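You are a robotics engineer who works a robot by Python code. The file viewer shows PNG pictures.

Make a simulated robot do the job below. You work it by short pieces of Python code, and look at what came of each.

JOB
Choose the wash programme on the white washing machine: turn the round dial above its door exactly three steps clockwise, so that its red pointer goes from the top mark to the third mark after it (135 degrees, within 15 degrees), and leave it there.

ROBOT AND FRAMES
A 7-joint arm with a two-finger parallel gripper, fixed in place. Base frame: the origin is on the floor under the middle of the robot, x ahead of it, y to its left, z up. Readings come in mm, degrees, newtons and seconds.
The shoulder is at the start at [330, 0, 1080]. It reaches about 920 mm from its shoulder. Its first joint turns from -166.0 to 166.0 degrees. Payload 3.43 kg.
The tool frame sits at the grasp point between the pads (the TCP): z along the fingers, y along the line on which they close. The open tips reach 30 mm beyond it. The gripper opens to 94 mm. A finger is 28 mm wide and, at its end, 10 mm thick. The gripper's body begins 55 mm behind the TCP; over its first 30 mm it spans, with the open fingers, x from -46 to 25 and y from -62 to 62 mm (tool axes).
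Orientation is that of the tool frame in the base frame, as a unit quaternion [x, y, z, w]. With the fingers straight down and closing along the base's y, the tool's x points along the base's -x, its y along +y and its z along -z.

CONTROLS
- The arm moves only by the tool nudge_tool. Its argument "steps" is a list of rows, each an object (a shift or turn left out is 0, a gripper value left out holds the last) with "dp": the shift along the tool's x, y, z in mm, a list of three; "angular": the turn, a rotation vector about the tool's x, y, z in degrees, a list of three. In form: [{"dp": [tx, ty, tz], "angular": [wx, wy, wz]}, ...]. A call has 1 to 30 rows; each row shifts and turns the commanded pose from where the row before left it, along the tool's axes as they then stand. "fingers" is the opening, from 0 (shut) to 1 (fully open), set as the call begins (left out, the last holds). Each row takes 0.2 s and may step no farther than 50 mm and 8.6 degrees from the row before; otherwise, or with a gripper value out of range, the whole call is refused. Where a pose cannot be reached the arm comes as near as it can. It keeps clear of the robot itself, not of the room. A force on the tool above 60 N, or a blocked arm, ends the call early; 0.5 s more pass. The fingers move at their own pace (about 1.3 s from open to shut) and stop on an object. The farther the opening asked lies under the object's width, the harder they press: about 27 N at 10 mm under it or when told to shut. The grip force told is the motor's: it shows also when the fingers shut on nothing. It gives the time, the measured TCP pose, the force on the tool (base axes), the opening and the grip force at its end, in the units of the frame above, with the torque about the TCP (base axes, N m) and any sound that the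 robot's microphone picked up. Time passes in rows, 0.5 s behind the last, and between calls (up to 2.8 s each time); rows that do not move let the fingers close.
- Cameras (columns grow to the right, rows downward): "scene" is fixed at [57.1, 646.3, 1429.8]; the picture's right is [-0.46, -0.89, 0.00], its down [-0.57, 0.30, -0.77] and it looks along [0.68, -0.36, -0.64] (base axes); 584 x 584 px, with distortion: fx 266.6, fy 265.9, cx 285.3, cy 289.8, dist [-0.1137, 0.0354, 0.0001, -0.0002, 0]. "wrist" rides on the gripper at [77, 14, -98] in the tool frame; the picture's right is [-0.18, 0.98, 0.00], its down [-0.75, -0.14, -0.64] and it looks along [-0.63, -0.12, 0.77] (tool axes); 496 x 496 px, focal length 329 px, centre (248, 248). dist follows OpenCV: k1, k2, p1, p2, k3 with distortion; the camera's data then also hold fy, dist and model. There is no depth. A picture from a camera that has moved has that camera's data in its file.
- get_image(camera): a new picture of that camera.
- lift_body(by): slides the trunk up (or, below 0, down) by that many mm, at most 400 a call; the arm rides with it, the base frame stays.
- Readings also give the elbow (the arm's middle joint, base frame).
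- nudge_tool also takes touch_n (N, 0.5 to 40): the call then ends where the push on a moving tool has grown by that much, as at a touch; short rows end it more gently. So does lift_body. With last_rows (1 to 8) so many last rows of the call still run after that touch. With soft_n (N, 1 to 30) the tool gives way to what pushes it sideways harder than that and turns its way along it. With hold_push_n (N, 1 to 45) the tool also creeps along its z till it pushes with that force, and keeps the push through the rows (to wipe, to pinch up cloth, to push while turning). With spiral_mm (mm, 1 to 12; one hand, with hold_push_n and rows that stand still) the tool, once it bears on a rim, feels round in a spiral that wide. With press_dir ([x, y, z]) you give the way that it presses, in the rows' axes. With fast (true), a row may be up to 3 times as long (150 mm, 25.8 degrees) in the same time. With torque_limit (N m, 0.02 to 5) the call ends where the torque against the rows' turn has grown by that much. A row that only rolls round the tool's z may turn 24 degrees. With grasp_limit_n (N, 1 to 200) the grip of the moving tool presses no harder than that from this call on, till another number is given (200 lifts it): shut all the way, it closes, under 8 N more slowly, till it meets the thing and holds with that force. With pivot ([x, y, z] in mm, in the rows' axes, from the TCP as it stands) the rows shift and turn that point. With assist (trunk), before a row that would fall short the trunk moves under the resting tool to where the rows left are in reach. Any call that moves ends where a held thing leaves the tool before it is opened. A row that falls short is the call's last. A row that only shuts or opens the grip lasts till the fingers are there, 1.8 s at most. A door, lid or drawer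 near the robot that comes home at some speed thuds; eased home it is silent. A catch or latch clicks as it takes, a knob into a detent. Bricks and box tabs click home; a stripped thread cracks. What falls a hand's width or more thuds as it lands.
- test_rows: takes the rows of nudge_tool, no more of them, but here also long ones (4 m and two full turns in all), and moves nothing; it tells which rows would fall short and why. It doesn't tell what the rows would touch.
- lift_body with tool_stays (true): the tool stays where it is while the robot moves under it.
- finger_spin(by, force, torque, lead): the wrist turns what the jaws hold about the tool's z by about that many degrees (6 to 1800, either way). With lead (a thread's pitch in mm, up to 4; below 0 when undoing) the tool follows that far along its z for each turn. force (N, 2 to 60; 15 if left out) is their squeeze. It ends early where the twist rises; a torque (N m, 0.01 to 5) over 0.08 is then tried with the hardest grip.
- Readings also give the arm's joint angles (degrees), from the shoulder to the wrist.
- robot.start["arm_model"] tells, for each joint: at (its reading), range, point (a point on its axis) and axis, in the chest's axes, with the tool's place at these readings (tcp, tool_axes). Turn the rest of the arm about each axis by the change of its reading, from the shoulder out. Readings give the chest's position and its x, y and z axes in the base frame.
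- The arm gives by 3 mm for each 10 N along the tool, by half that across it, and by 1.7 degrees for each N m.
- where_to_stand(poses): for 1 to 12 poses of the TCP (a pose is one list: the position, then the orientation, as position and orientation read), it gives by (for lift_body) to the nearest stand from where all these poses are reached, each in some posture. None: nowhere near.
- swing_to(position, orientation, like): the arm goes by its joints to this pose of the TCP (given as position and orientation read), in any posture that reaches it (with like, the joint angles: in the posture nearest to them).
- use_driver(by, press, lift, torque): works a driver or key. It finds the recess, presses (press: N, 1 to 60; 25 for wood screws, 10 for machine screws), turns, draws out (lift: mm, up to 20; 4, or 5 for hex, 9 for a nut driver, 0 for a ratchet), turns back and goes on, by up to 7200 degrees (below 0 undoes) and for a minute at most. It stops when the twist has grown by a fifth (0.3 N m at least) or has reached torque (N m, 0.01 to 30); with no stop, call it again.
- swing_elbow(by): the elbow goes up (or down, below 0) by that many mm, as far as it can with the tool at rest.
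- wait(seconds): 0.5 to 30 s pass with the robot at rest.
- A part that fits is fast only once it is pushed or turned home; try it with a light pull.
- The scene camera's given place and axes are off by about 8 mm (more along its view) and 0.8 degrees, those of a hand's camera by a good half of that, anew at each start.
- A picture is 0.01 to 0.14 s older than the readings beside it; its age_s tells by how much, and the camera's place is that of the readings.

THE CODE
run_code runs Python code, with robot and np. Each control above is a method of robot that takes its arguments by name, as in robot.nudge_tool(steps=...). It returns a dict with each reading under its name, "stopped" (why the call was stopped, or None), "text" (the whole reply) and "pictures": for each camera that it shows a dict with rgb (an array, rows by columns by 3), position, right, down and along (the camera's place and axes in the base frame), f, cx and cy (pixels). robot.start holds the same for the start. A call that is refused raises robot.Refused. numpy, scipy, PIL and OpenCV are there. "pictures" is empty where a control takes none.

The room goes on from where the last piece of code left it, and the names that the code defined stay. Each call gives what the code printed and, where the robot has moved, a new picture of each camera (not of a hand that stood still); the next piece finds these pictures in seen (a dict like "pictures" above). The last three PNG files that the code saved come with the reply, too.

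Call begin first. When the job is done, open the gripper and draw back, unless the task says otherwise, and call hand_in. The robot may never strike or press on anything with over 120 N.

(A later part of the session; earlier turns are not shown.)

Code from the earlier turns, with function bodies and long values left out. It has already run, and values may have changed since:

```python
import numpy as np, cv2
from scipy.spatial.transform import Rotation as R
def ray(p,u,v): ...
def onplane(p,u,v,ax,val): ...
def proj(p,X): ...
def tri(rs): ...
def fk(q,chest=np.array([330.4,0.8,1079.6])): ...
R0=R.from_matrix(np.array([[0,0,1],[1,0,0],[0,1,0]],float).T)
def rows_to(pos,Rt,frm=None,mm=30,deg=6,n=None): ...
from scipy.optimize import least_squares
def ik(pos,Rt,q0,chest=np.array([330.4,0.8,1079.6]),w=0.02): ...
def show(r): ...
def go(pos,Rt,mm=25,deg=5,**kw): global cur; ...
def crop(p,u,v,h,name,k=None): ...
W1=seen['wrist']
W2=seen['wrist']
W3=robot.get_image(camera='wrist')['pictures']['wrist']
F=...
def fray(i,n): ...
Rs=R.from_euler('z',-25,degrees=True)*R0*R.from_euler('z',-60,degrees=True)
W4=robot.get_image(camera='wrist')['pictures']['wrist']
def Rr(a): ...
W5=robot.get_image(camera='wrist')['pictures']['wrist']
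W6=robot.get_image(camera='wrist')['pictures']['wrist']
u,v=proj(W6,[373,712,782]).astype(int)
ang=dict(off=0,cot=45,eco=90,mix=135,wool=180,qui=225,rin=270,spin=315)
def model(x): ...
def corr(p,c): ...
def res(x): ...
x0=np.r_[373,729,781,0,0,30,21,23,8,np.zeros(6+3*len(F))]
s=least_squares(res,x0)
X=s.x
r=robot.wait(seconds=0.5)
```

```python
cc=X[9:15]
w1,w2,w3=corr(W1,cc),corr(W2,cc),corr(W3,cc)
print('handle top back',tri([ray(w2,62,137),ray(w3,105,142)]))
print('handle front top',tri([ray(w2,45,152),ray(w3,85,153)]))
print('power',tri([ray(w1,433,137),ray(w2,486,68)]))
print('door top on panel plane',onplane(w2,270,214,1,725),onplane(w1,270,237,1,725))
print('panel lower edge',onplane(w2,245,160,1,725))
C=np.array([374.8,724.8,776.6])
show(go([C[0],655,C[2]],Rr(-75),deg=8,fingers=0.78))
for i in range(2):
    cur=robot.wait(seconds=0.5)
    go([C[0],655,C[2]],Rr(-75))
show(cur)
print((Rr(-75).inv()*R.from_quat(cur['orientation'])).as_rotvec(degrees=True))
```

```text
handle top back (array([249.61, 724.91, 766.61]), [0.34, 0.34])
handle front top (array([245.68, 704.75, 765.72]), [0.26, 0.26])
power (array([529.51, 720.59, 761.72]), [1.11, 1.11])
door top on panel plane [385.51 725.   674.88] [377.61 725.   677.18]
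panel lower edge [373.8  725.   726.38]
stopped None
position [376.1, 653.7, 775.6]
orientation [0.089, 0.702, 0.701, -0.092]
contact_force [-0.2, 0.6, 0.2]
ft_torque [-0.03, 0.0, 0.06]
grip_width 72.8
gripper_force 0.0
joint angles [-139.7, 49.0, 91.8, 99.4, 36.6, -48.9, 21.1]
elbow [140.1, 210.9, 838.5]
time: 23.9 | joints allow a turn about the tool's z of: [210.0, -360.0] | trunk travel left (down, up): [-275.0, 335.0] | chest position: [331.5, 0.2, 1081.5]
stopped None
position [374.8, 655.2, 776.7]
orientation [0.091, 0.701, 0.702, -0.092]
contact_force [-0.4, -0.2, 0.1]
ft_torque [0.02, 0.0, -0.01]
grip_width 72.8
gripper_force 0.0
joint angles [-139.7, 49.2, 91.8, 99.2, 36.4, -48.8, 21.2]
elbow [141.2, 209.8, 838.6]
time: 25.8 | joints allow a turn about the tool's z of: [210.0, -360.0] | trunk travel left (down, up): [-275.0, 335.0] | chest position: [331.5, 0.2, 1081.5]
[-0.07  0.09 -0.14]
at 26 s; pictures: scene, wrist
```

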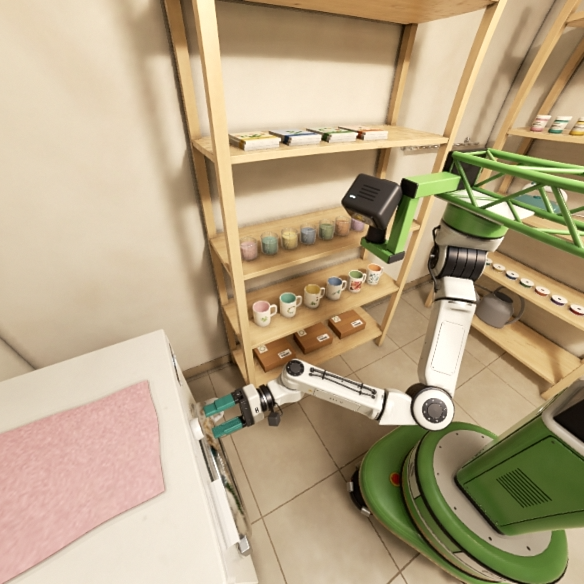

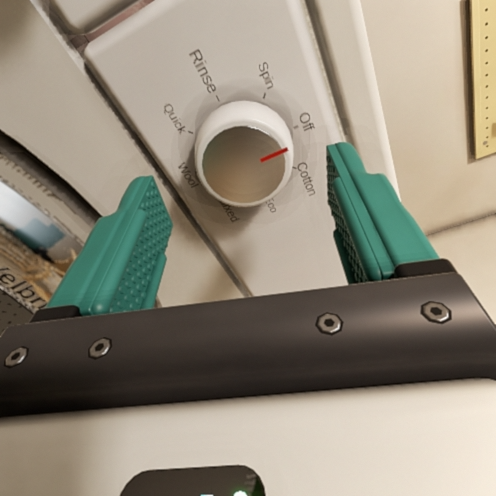

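```python
print(robot.test_rows(steps=[dict(dp=[0,0,35.5])]+[dict(angular=[0,0,7.5])]*18)['text'])
cur=robot.nudge_tool(steps=[dict(dp=[0,0,5])]*5+[dict(dp=[0,0,2.1])]*5,touch_n=4)
show(cur)
W7=robot.get_image(camera='wrist')['pictures']['wrist']
crop(W7,250,190,125,'a.png',4)
```

```text
every row is in reach
stopped None
position [376.1, 689.8, 777.7]
orientation [0.091, 0.701, 0.702, -0.092]
contact_force [-0.5, 0.5, 0.2]
ft_torque [-0.03, -0.04, 0.05]
grip_width 72.8
gripper_force 0.1
joint angles [-134.1, 50.9, 87.6, 91.7, 36.2, -45.9, 19.0]
elbow [155.0, 232.9, 848.4]
time: 28.1 | joints allow a turn about the tool's z of: [210.0, -360.0] | trunk travel left (down, up): [-275.0, 335.0] | chest position: [331.5, 0.2, 1081.5]
a.png origin 125 65 scale 4
at 28 s; pictures: scene, wrist, a.png
```

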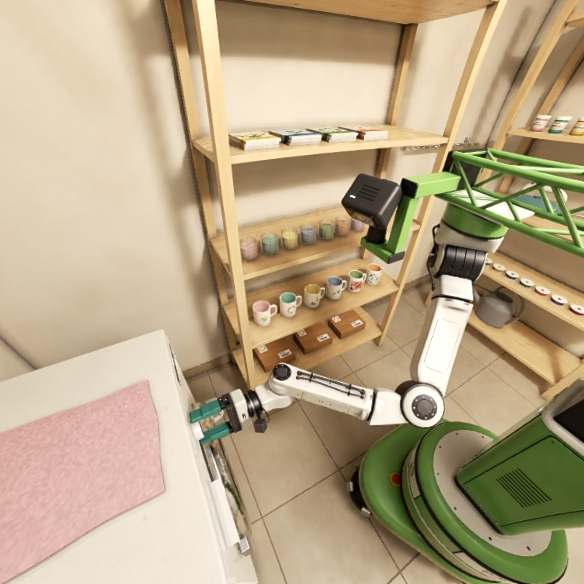

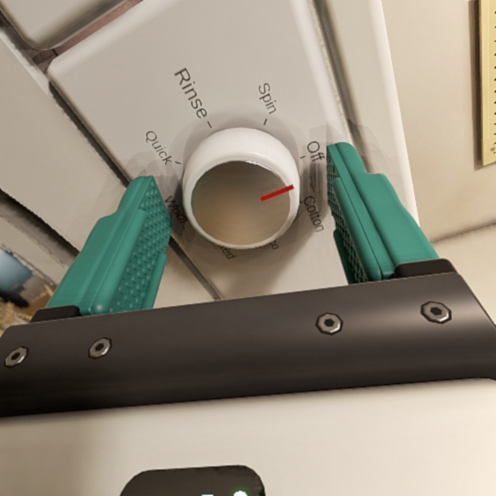

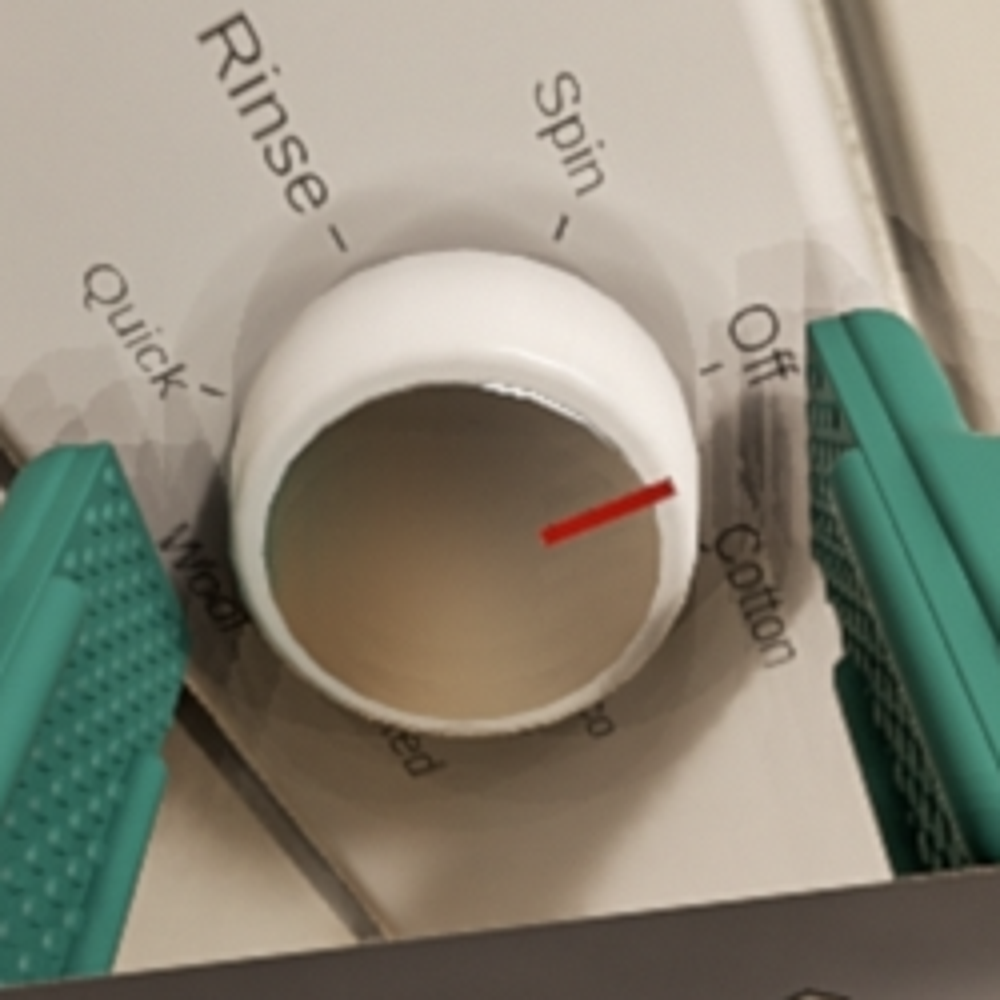

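```python
w7=corr(W7,cc);Rc=R.from_quat(cur['orientation']);pc=np.array(cur['position'])
for sx in (1,-1):
    for sy in (1,-1):
        print(sx,sy,proj(w7,pc+Rc.apply([sx*12,sy*36.4,30])))
P=model(X)
for n,(a,b) in dict(out=(673,486),inn=(543,538),off=(711,369),spin=(561,227),rin=(338,238),qui=(212,390)).items():
    print(n,proj(w7,P[n]),125+a/4,65+b/4)
show(go([C[0],690.3,C[2]],Rr(-75),touch_n=4))
```

```text
1 1 [325.14 149.89]
1 -1 [159.78 178.66]
-1 1 [326.81 198.24]
-1 -1 [177.05 221.76]
out [294.03 184.53] 293.25 186.5
inn [261.1  197.96] 260.75 199.5
off [302.82 155.65] 302.75 157.25
spin [265.42 120.26] 265.25 121.75
rin [209.77 123.2 ] 209.5 124.5
qui [178.06 161.85] 178.0 162.5
stopped None
position [373.9, 690.8, 775.7]
orientation [0.096, 0.701, 0.7, -0.097]
contact_force [0.3, -0.3, -0.2]
ft_torque [0.04, 0.01, 0.03]
grip_width 72.8
gripper_force 0.1
joint angles [-134.1, 51.2, 87.8, 91.2, 36.0, -45.7, 19.3]
elbow [152.2, 233.8, 850.0]
time: 28.6 | joints allow a turn about the tool's z of: [210.0, -360.0] | trunk travel left (down, up): [-275.0, 335.0] | chest position: [331.4, 0.2, 1081.5]
at 29 s; pictures: scene, wrist
```

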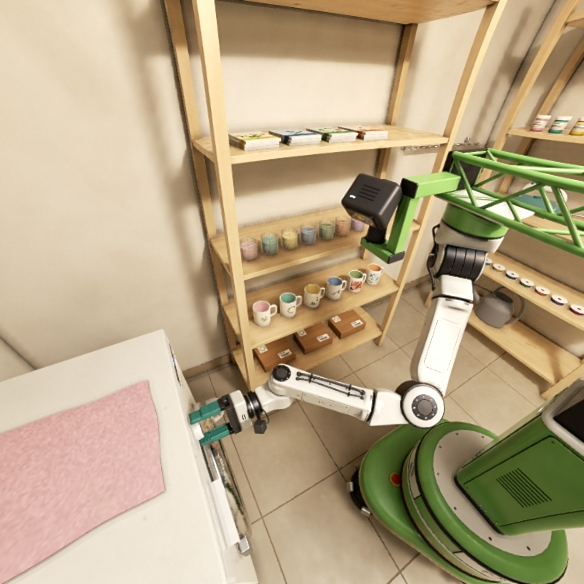

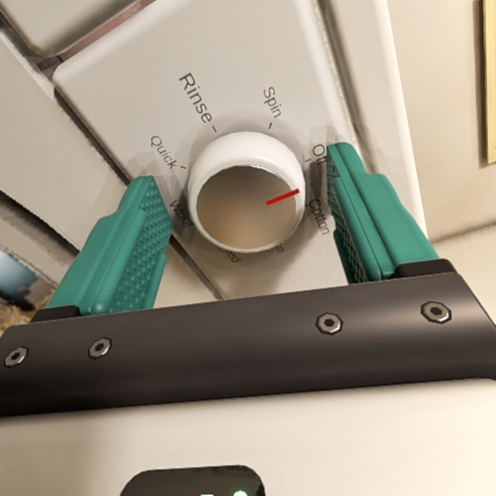

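```python
d=Rr(-75).inv().apply([0.5,-0.3,0.5])
cur=robot.nudge_tool(steps=[dict(dp=[float(x) for x in d]),dict(dp=[0,0,0])])
show(cur)
cur=robot.nudge_tool(steps=[dict(dp=[0,0,0])]*8,fingers=0.0,grasp_limit_n=20)
show(cur)
```

```text
stopped None
position [372.5, 690.8, 777.0]
orientation [0.096, 0.701, 0.7, -0.097]
contact_force [1.0, -0.4, -0.6]
ft_torque [-0.01, -0.02, -0.07]
grip_width 72.8
gripper_force 0.1
joint angles [-134.1, 51.3, 87.7, 91.4, 35.9, -45.8, 19.5]
elbow [156.7, 234.7, 849.8]
time: 29.3 | joints allow a turn about the tool's z of: [210.0, -360.0] | trunk travel left (down, up): [-275.0, 335.0] | chest position: [331.5, 0.2, 1081.5]
stopped None
position [372.2, 690.3, 777.4]
orientation [0.096, 0.701, 0.7, -0.097]
contact_force [0.2, -0.4, 2.3]
ft_torque [-0.04, 0.01, 0.02]
grip_width 50.6
gripper_force 15.7
joint angles [-134.2, 51.2, 87.8, 91.5, 35.9, -45.8, 19.5]
elbow [156.6, 234.3, 851.3]
time: 32.5 | mean force: [-0.1, -0.32, 1.05] | joints allow a turn about the tool's z of: [210.0, -360.0] | trunk travel left (down, up): [-275.0, 335.0] | chest position: [331.4, 0.1, 1081.5]
at 33 s; pictures: scene, wrist
```

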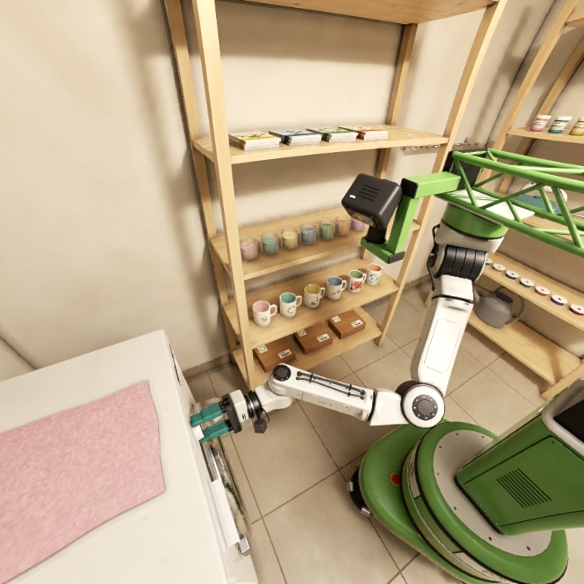

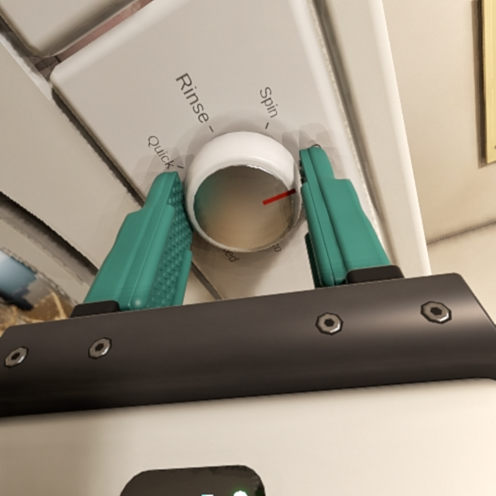

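```python
def roll(r):return (R0.inv()*R.from_quat(r['orientation'])).as_rotvec(degrees=True)
print(roll(cur))
cur=robot.nudge_tool(steps=[dict(angular=[0,0,3.75])]*12+[dict(dp=[0,0,0])]*2,torque_limit=0.8)
show(cur);print(roll(cur))
```

```text
[  0.12   0.   -74.31]
stopped None
position [373.7, 690.2, 778.9]
orientation [0.354, 0.612, 0.611, -0.356]
contact_force [2.6, -2.0, 5.9]
ft_torque [0.1, -0.02, 0.04]
grip_width 50.5
gripper_force 16.0
joint angles [-130.6, 64.3, 101.1, 91.2, 32.7, -56.1, 49.0]
elbow [143.3, 273.4, 912.6]
time: 35.4 | mean force: [1.87, -1.72, 6.18] | joints allow a turn about the tool's z of: [170.0, -360.0] | trunk travel left (down, up): [-275.0, 335.0] | chest position: [330.1, -0.6, 1080.0] | heard: click
[  0.17   0.06 -29.73]
at 35 s; pictures: scene, wrist
```

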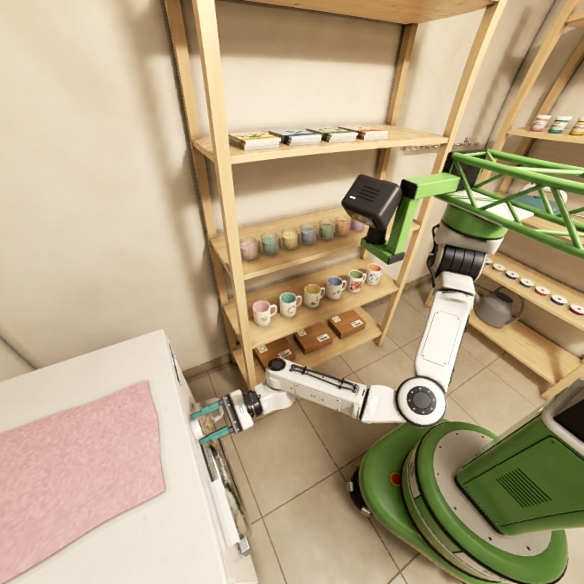

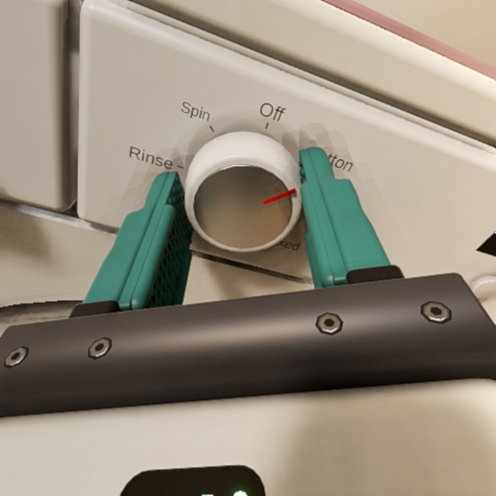

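```python
cur=robot.nudge_tool(steps=[dict(angular=[0,0,3.75])]*12+[dict(dp=[0,0,0])]*2,torque_limit=0.8)
show(cur);print(roll(cur))
```

```text
stopped None
position [376.3, 691.0, 777.8]
orientation [-0.562, -0.427, -0.428, 0.564]
contact_force [2.8, -2.2, 4.0]
ft_torque [0.18, -0.01, 0.08]
grip_width 50.5
gripper_force 15.7
joint angles [-124.5, 75.7, 113.7, 90.2, 27.5, -64.4, 79.9]
elbow [158.9, 311.4, 972.6]
time: 38.3 | mean force: [2.39, -2.47, 3.56] | joints allow a turn about the tool's z of: [120.0, -360.0] | trunk travel left (down, up): [-275.0, 335.0] | chest position: [330.1, -0.5, 1079.9] | heard: click
[ 0.06  0.17 15.58]
at 38 s; pictures: scene, wrist
```

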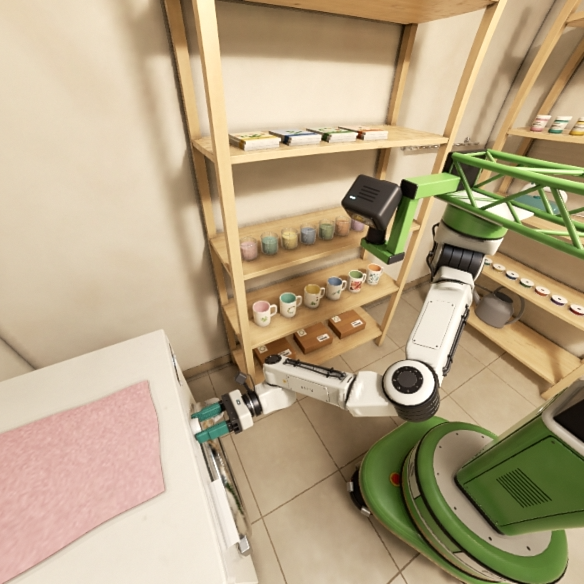

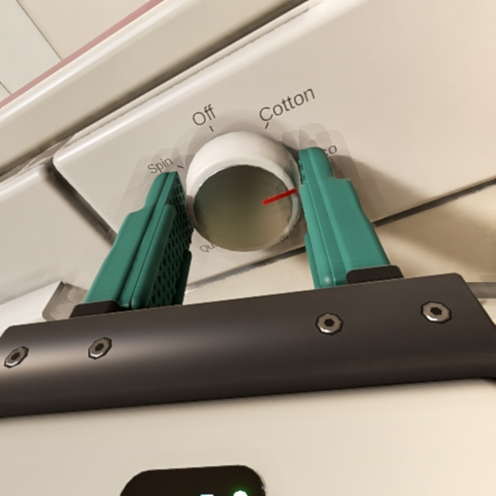

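```python
cur=robot.nudge_tool(steps=[dict(angular=[0,0,3.75])]*12+[dict(dp=[0,0,0])]*2,torque_limit=0.8)
show(cur);print(roll(cur))
```

```text
stopped None
position [377.1, 690.2, 776.5]
orientation [-0.683, -0.18, -0.183, 0.684]
contact_force [3.9, -0.5, 3.7]
ft_torque [0.22, -0.04, -0.1]
grip_width 50.5
gripper_force 16.0
joint angles [-116.2, 85.3, 126.9, 88.6, 20.2, -70.7, 110.8]
elbow [195.0, 341.3, 1028.1]
time: 41.2 | mean force: [4.73, -0.42, 2.24] | joints allow a turn about the tool's z of: [80.0, -360.0] | trunk travel left (down, up): [-275.0, 335.0] | chest position: [330.1, -0.4, 1079.9] | heard: click
[-0.12  0.24 60.26]
at 41 s; pictures: scene, wrist
```

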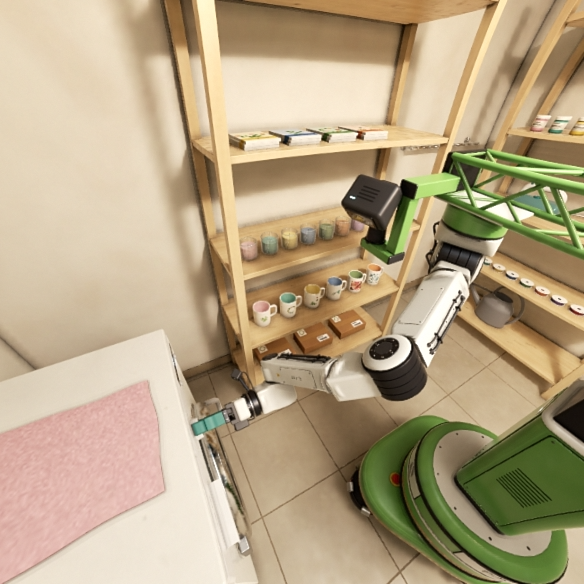

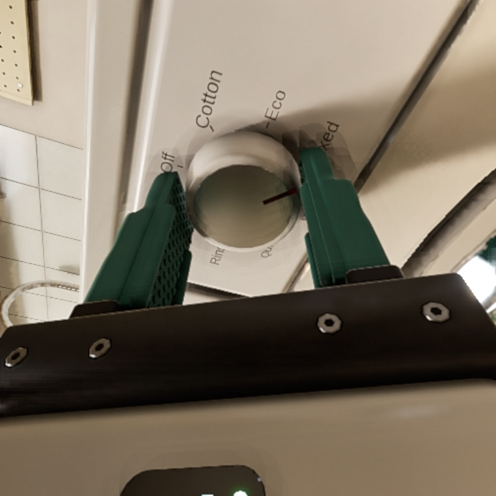

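```python
cur=robot.nudge_tool(steps=[dict(dp=[0,0,0])]*6,fingers=0.8)
show(cur)
if cur['grip_width']>68:
    cur=robot.nudge_tool(steps=[dict(dp=[0,0,-10])]*6,touch_n=6)
    show(cur)
    if not cur['stopped']:
        show(go([380,600,760],R0,fingers=1.0))
        robot.wait(seconds=2)
        W8=robot.get_image(camera='wrist')['pictures']['wrist']
        crop(W8,230,88,75,'a.png',6)
```

```text
stopped None
position [377.2, 690.3, 776.1]
orientation [-0.684, -0.179, -0.182, 0.684]
contact_force [-0.1, -0.7, 0.3]
ft_torque [-0.01, 0.04, -0.02]
grip_width 75.7
gripper_force 0.0
joint angles [-116.1, 85.3, 126.9, 88.6, 20.2, -70.7, 110.8]
elbow [197.6, 343.8, 1027.1]
time: 44.0 | mean force: [0.2, -0.19, 0.32] | joints allow a turn about the tool's z of: [80.0, -360.0] | trunk travel left (down, up): [-275.0, 335.0] | chest position: [330.1, -0.3, 1079.9]
stopped None
position [374.4, 630.4, 775.5]
orientation [-0.683, -0.183, -0.179, 0.685]
contact_force [-0.6, 0.3, -0.2]
ft_torque [0.01, 0.02, -0.02]
grip_width 75.7
gripper_force 0.1
joint angles [-119.6, 86.4, 129.2, 101.4, 20.9, -80.3, 112.5]
elbow [172.4, 336.4, 1031.6]
time: 46.9 | joints allow a turn about the tool's z of: [70.0, -360.0] | trunk travel left (down, up): [-275.0, 335.0] | chest position: [330.1, -0.3, 1080.0]
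stopped None
position [379.8, 600.4, 760.7]
orientation [0.502, 0.501, 0.499, -0.499]
contact_force [-0.1, 0.3, -0.3]
ft_torque [-0.02, 0.01, 0.0]
grip_width 93.9
gripper_force 0.1
joint angles [-133.2, 71.3, 117.2, 107.2, 32.5, -73.8, 70.8]
elbow [121.2, 274.3, 944.8]
time: 49.9 | joints allow a turn about the tool's z of: [130.0, -350.0] | trunk travel left (down, up): [-275.0, 335.0] | chest position: [330.1, -0.3, 1080.0]
a.png origin 155 13 scale 6
at 52 s; pictures: scene, wrist, a.png
```

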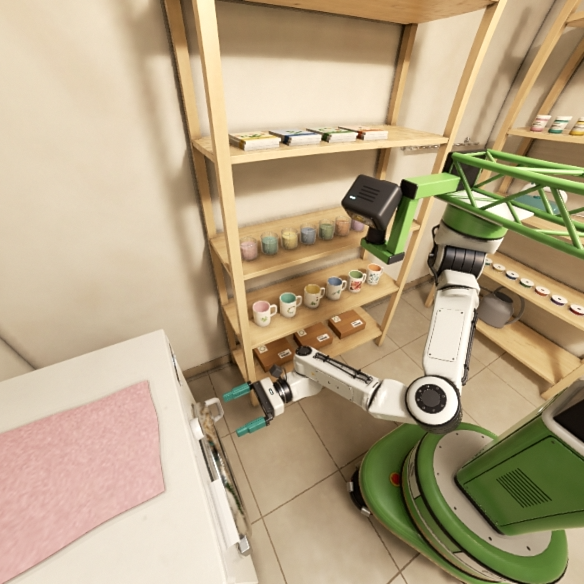

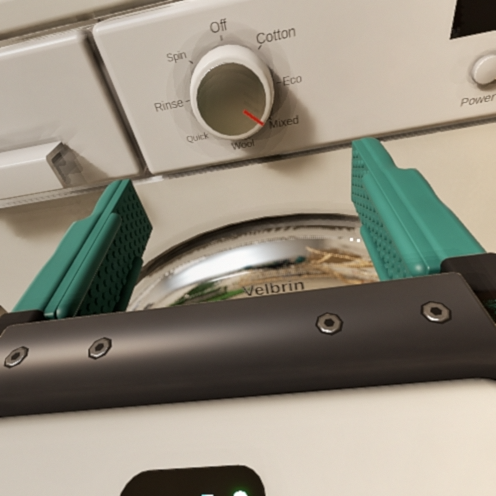

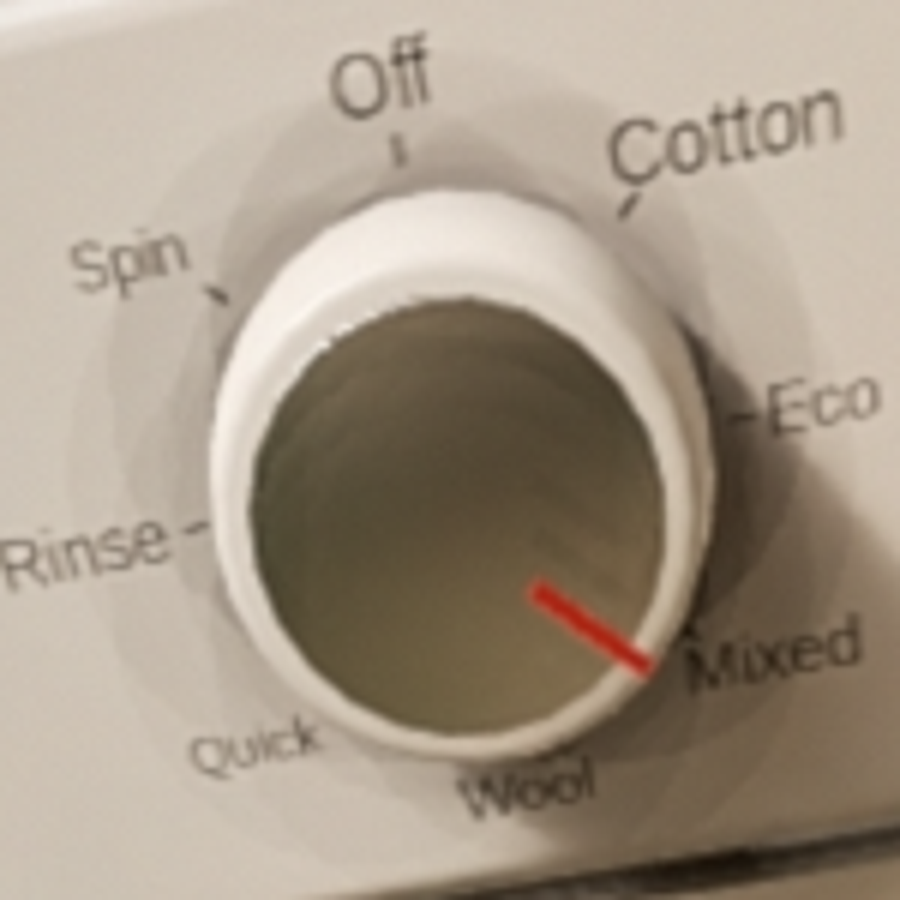

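```python
def pang(w,o,i):
    w=corr(w,cc)
    a=onplane(w,155+o[0]/6,13+o[1]/6,1,704.2);b=onplane(w,155+i[0]/6,13+i[1]/6,1,704.2)
    d=a-b;return np.degrees(np.arctan2(d[0],d[2]))
print('before',pang(W2,(398,245),(432,414)),'after',pang(W8,(652,672),(533,589)))
show(go([380,540,820],R0))
```

```text
before 0.22729783962761246 after 135.00851169271135
stopped None
position [382.2, 540.5, 819.9]
orientation [0.501, 0.5, 0.5, -0.499]
contact_force [-0.7, 0.2, 0.1]
ft_torque [0.01, 0.02, -0.03]
grip_width 93.9
gripper_force 0.0
joint angles [-138.9, 75.4, 116.5, 124.6, 29.2, -82.2, 77.7]
elbow [84.4, 256.4, 973.5]
time: 53.1 | joints allow a turn about the tool's z of: [130.0, -290.0] | trunk travel left (down, up): [-275.0, 335.0] | chest position: [330.3, 0.5, 1079.6]
at 53 s; pictures: scene, wrist
```

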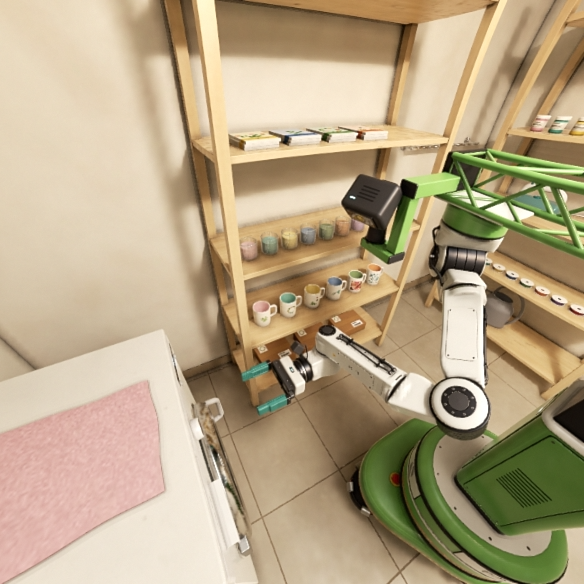

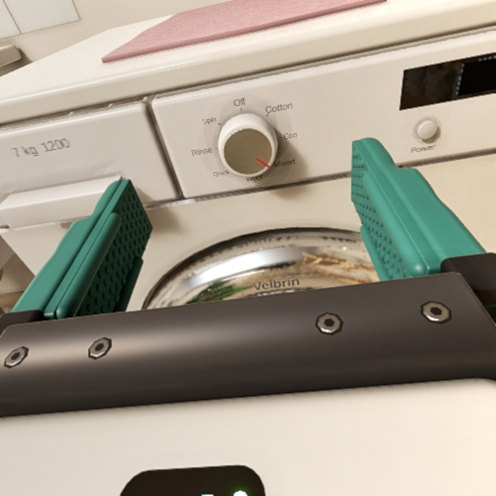

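Request:
hand_in()

```text
Handed in.
```

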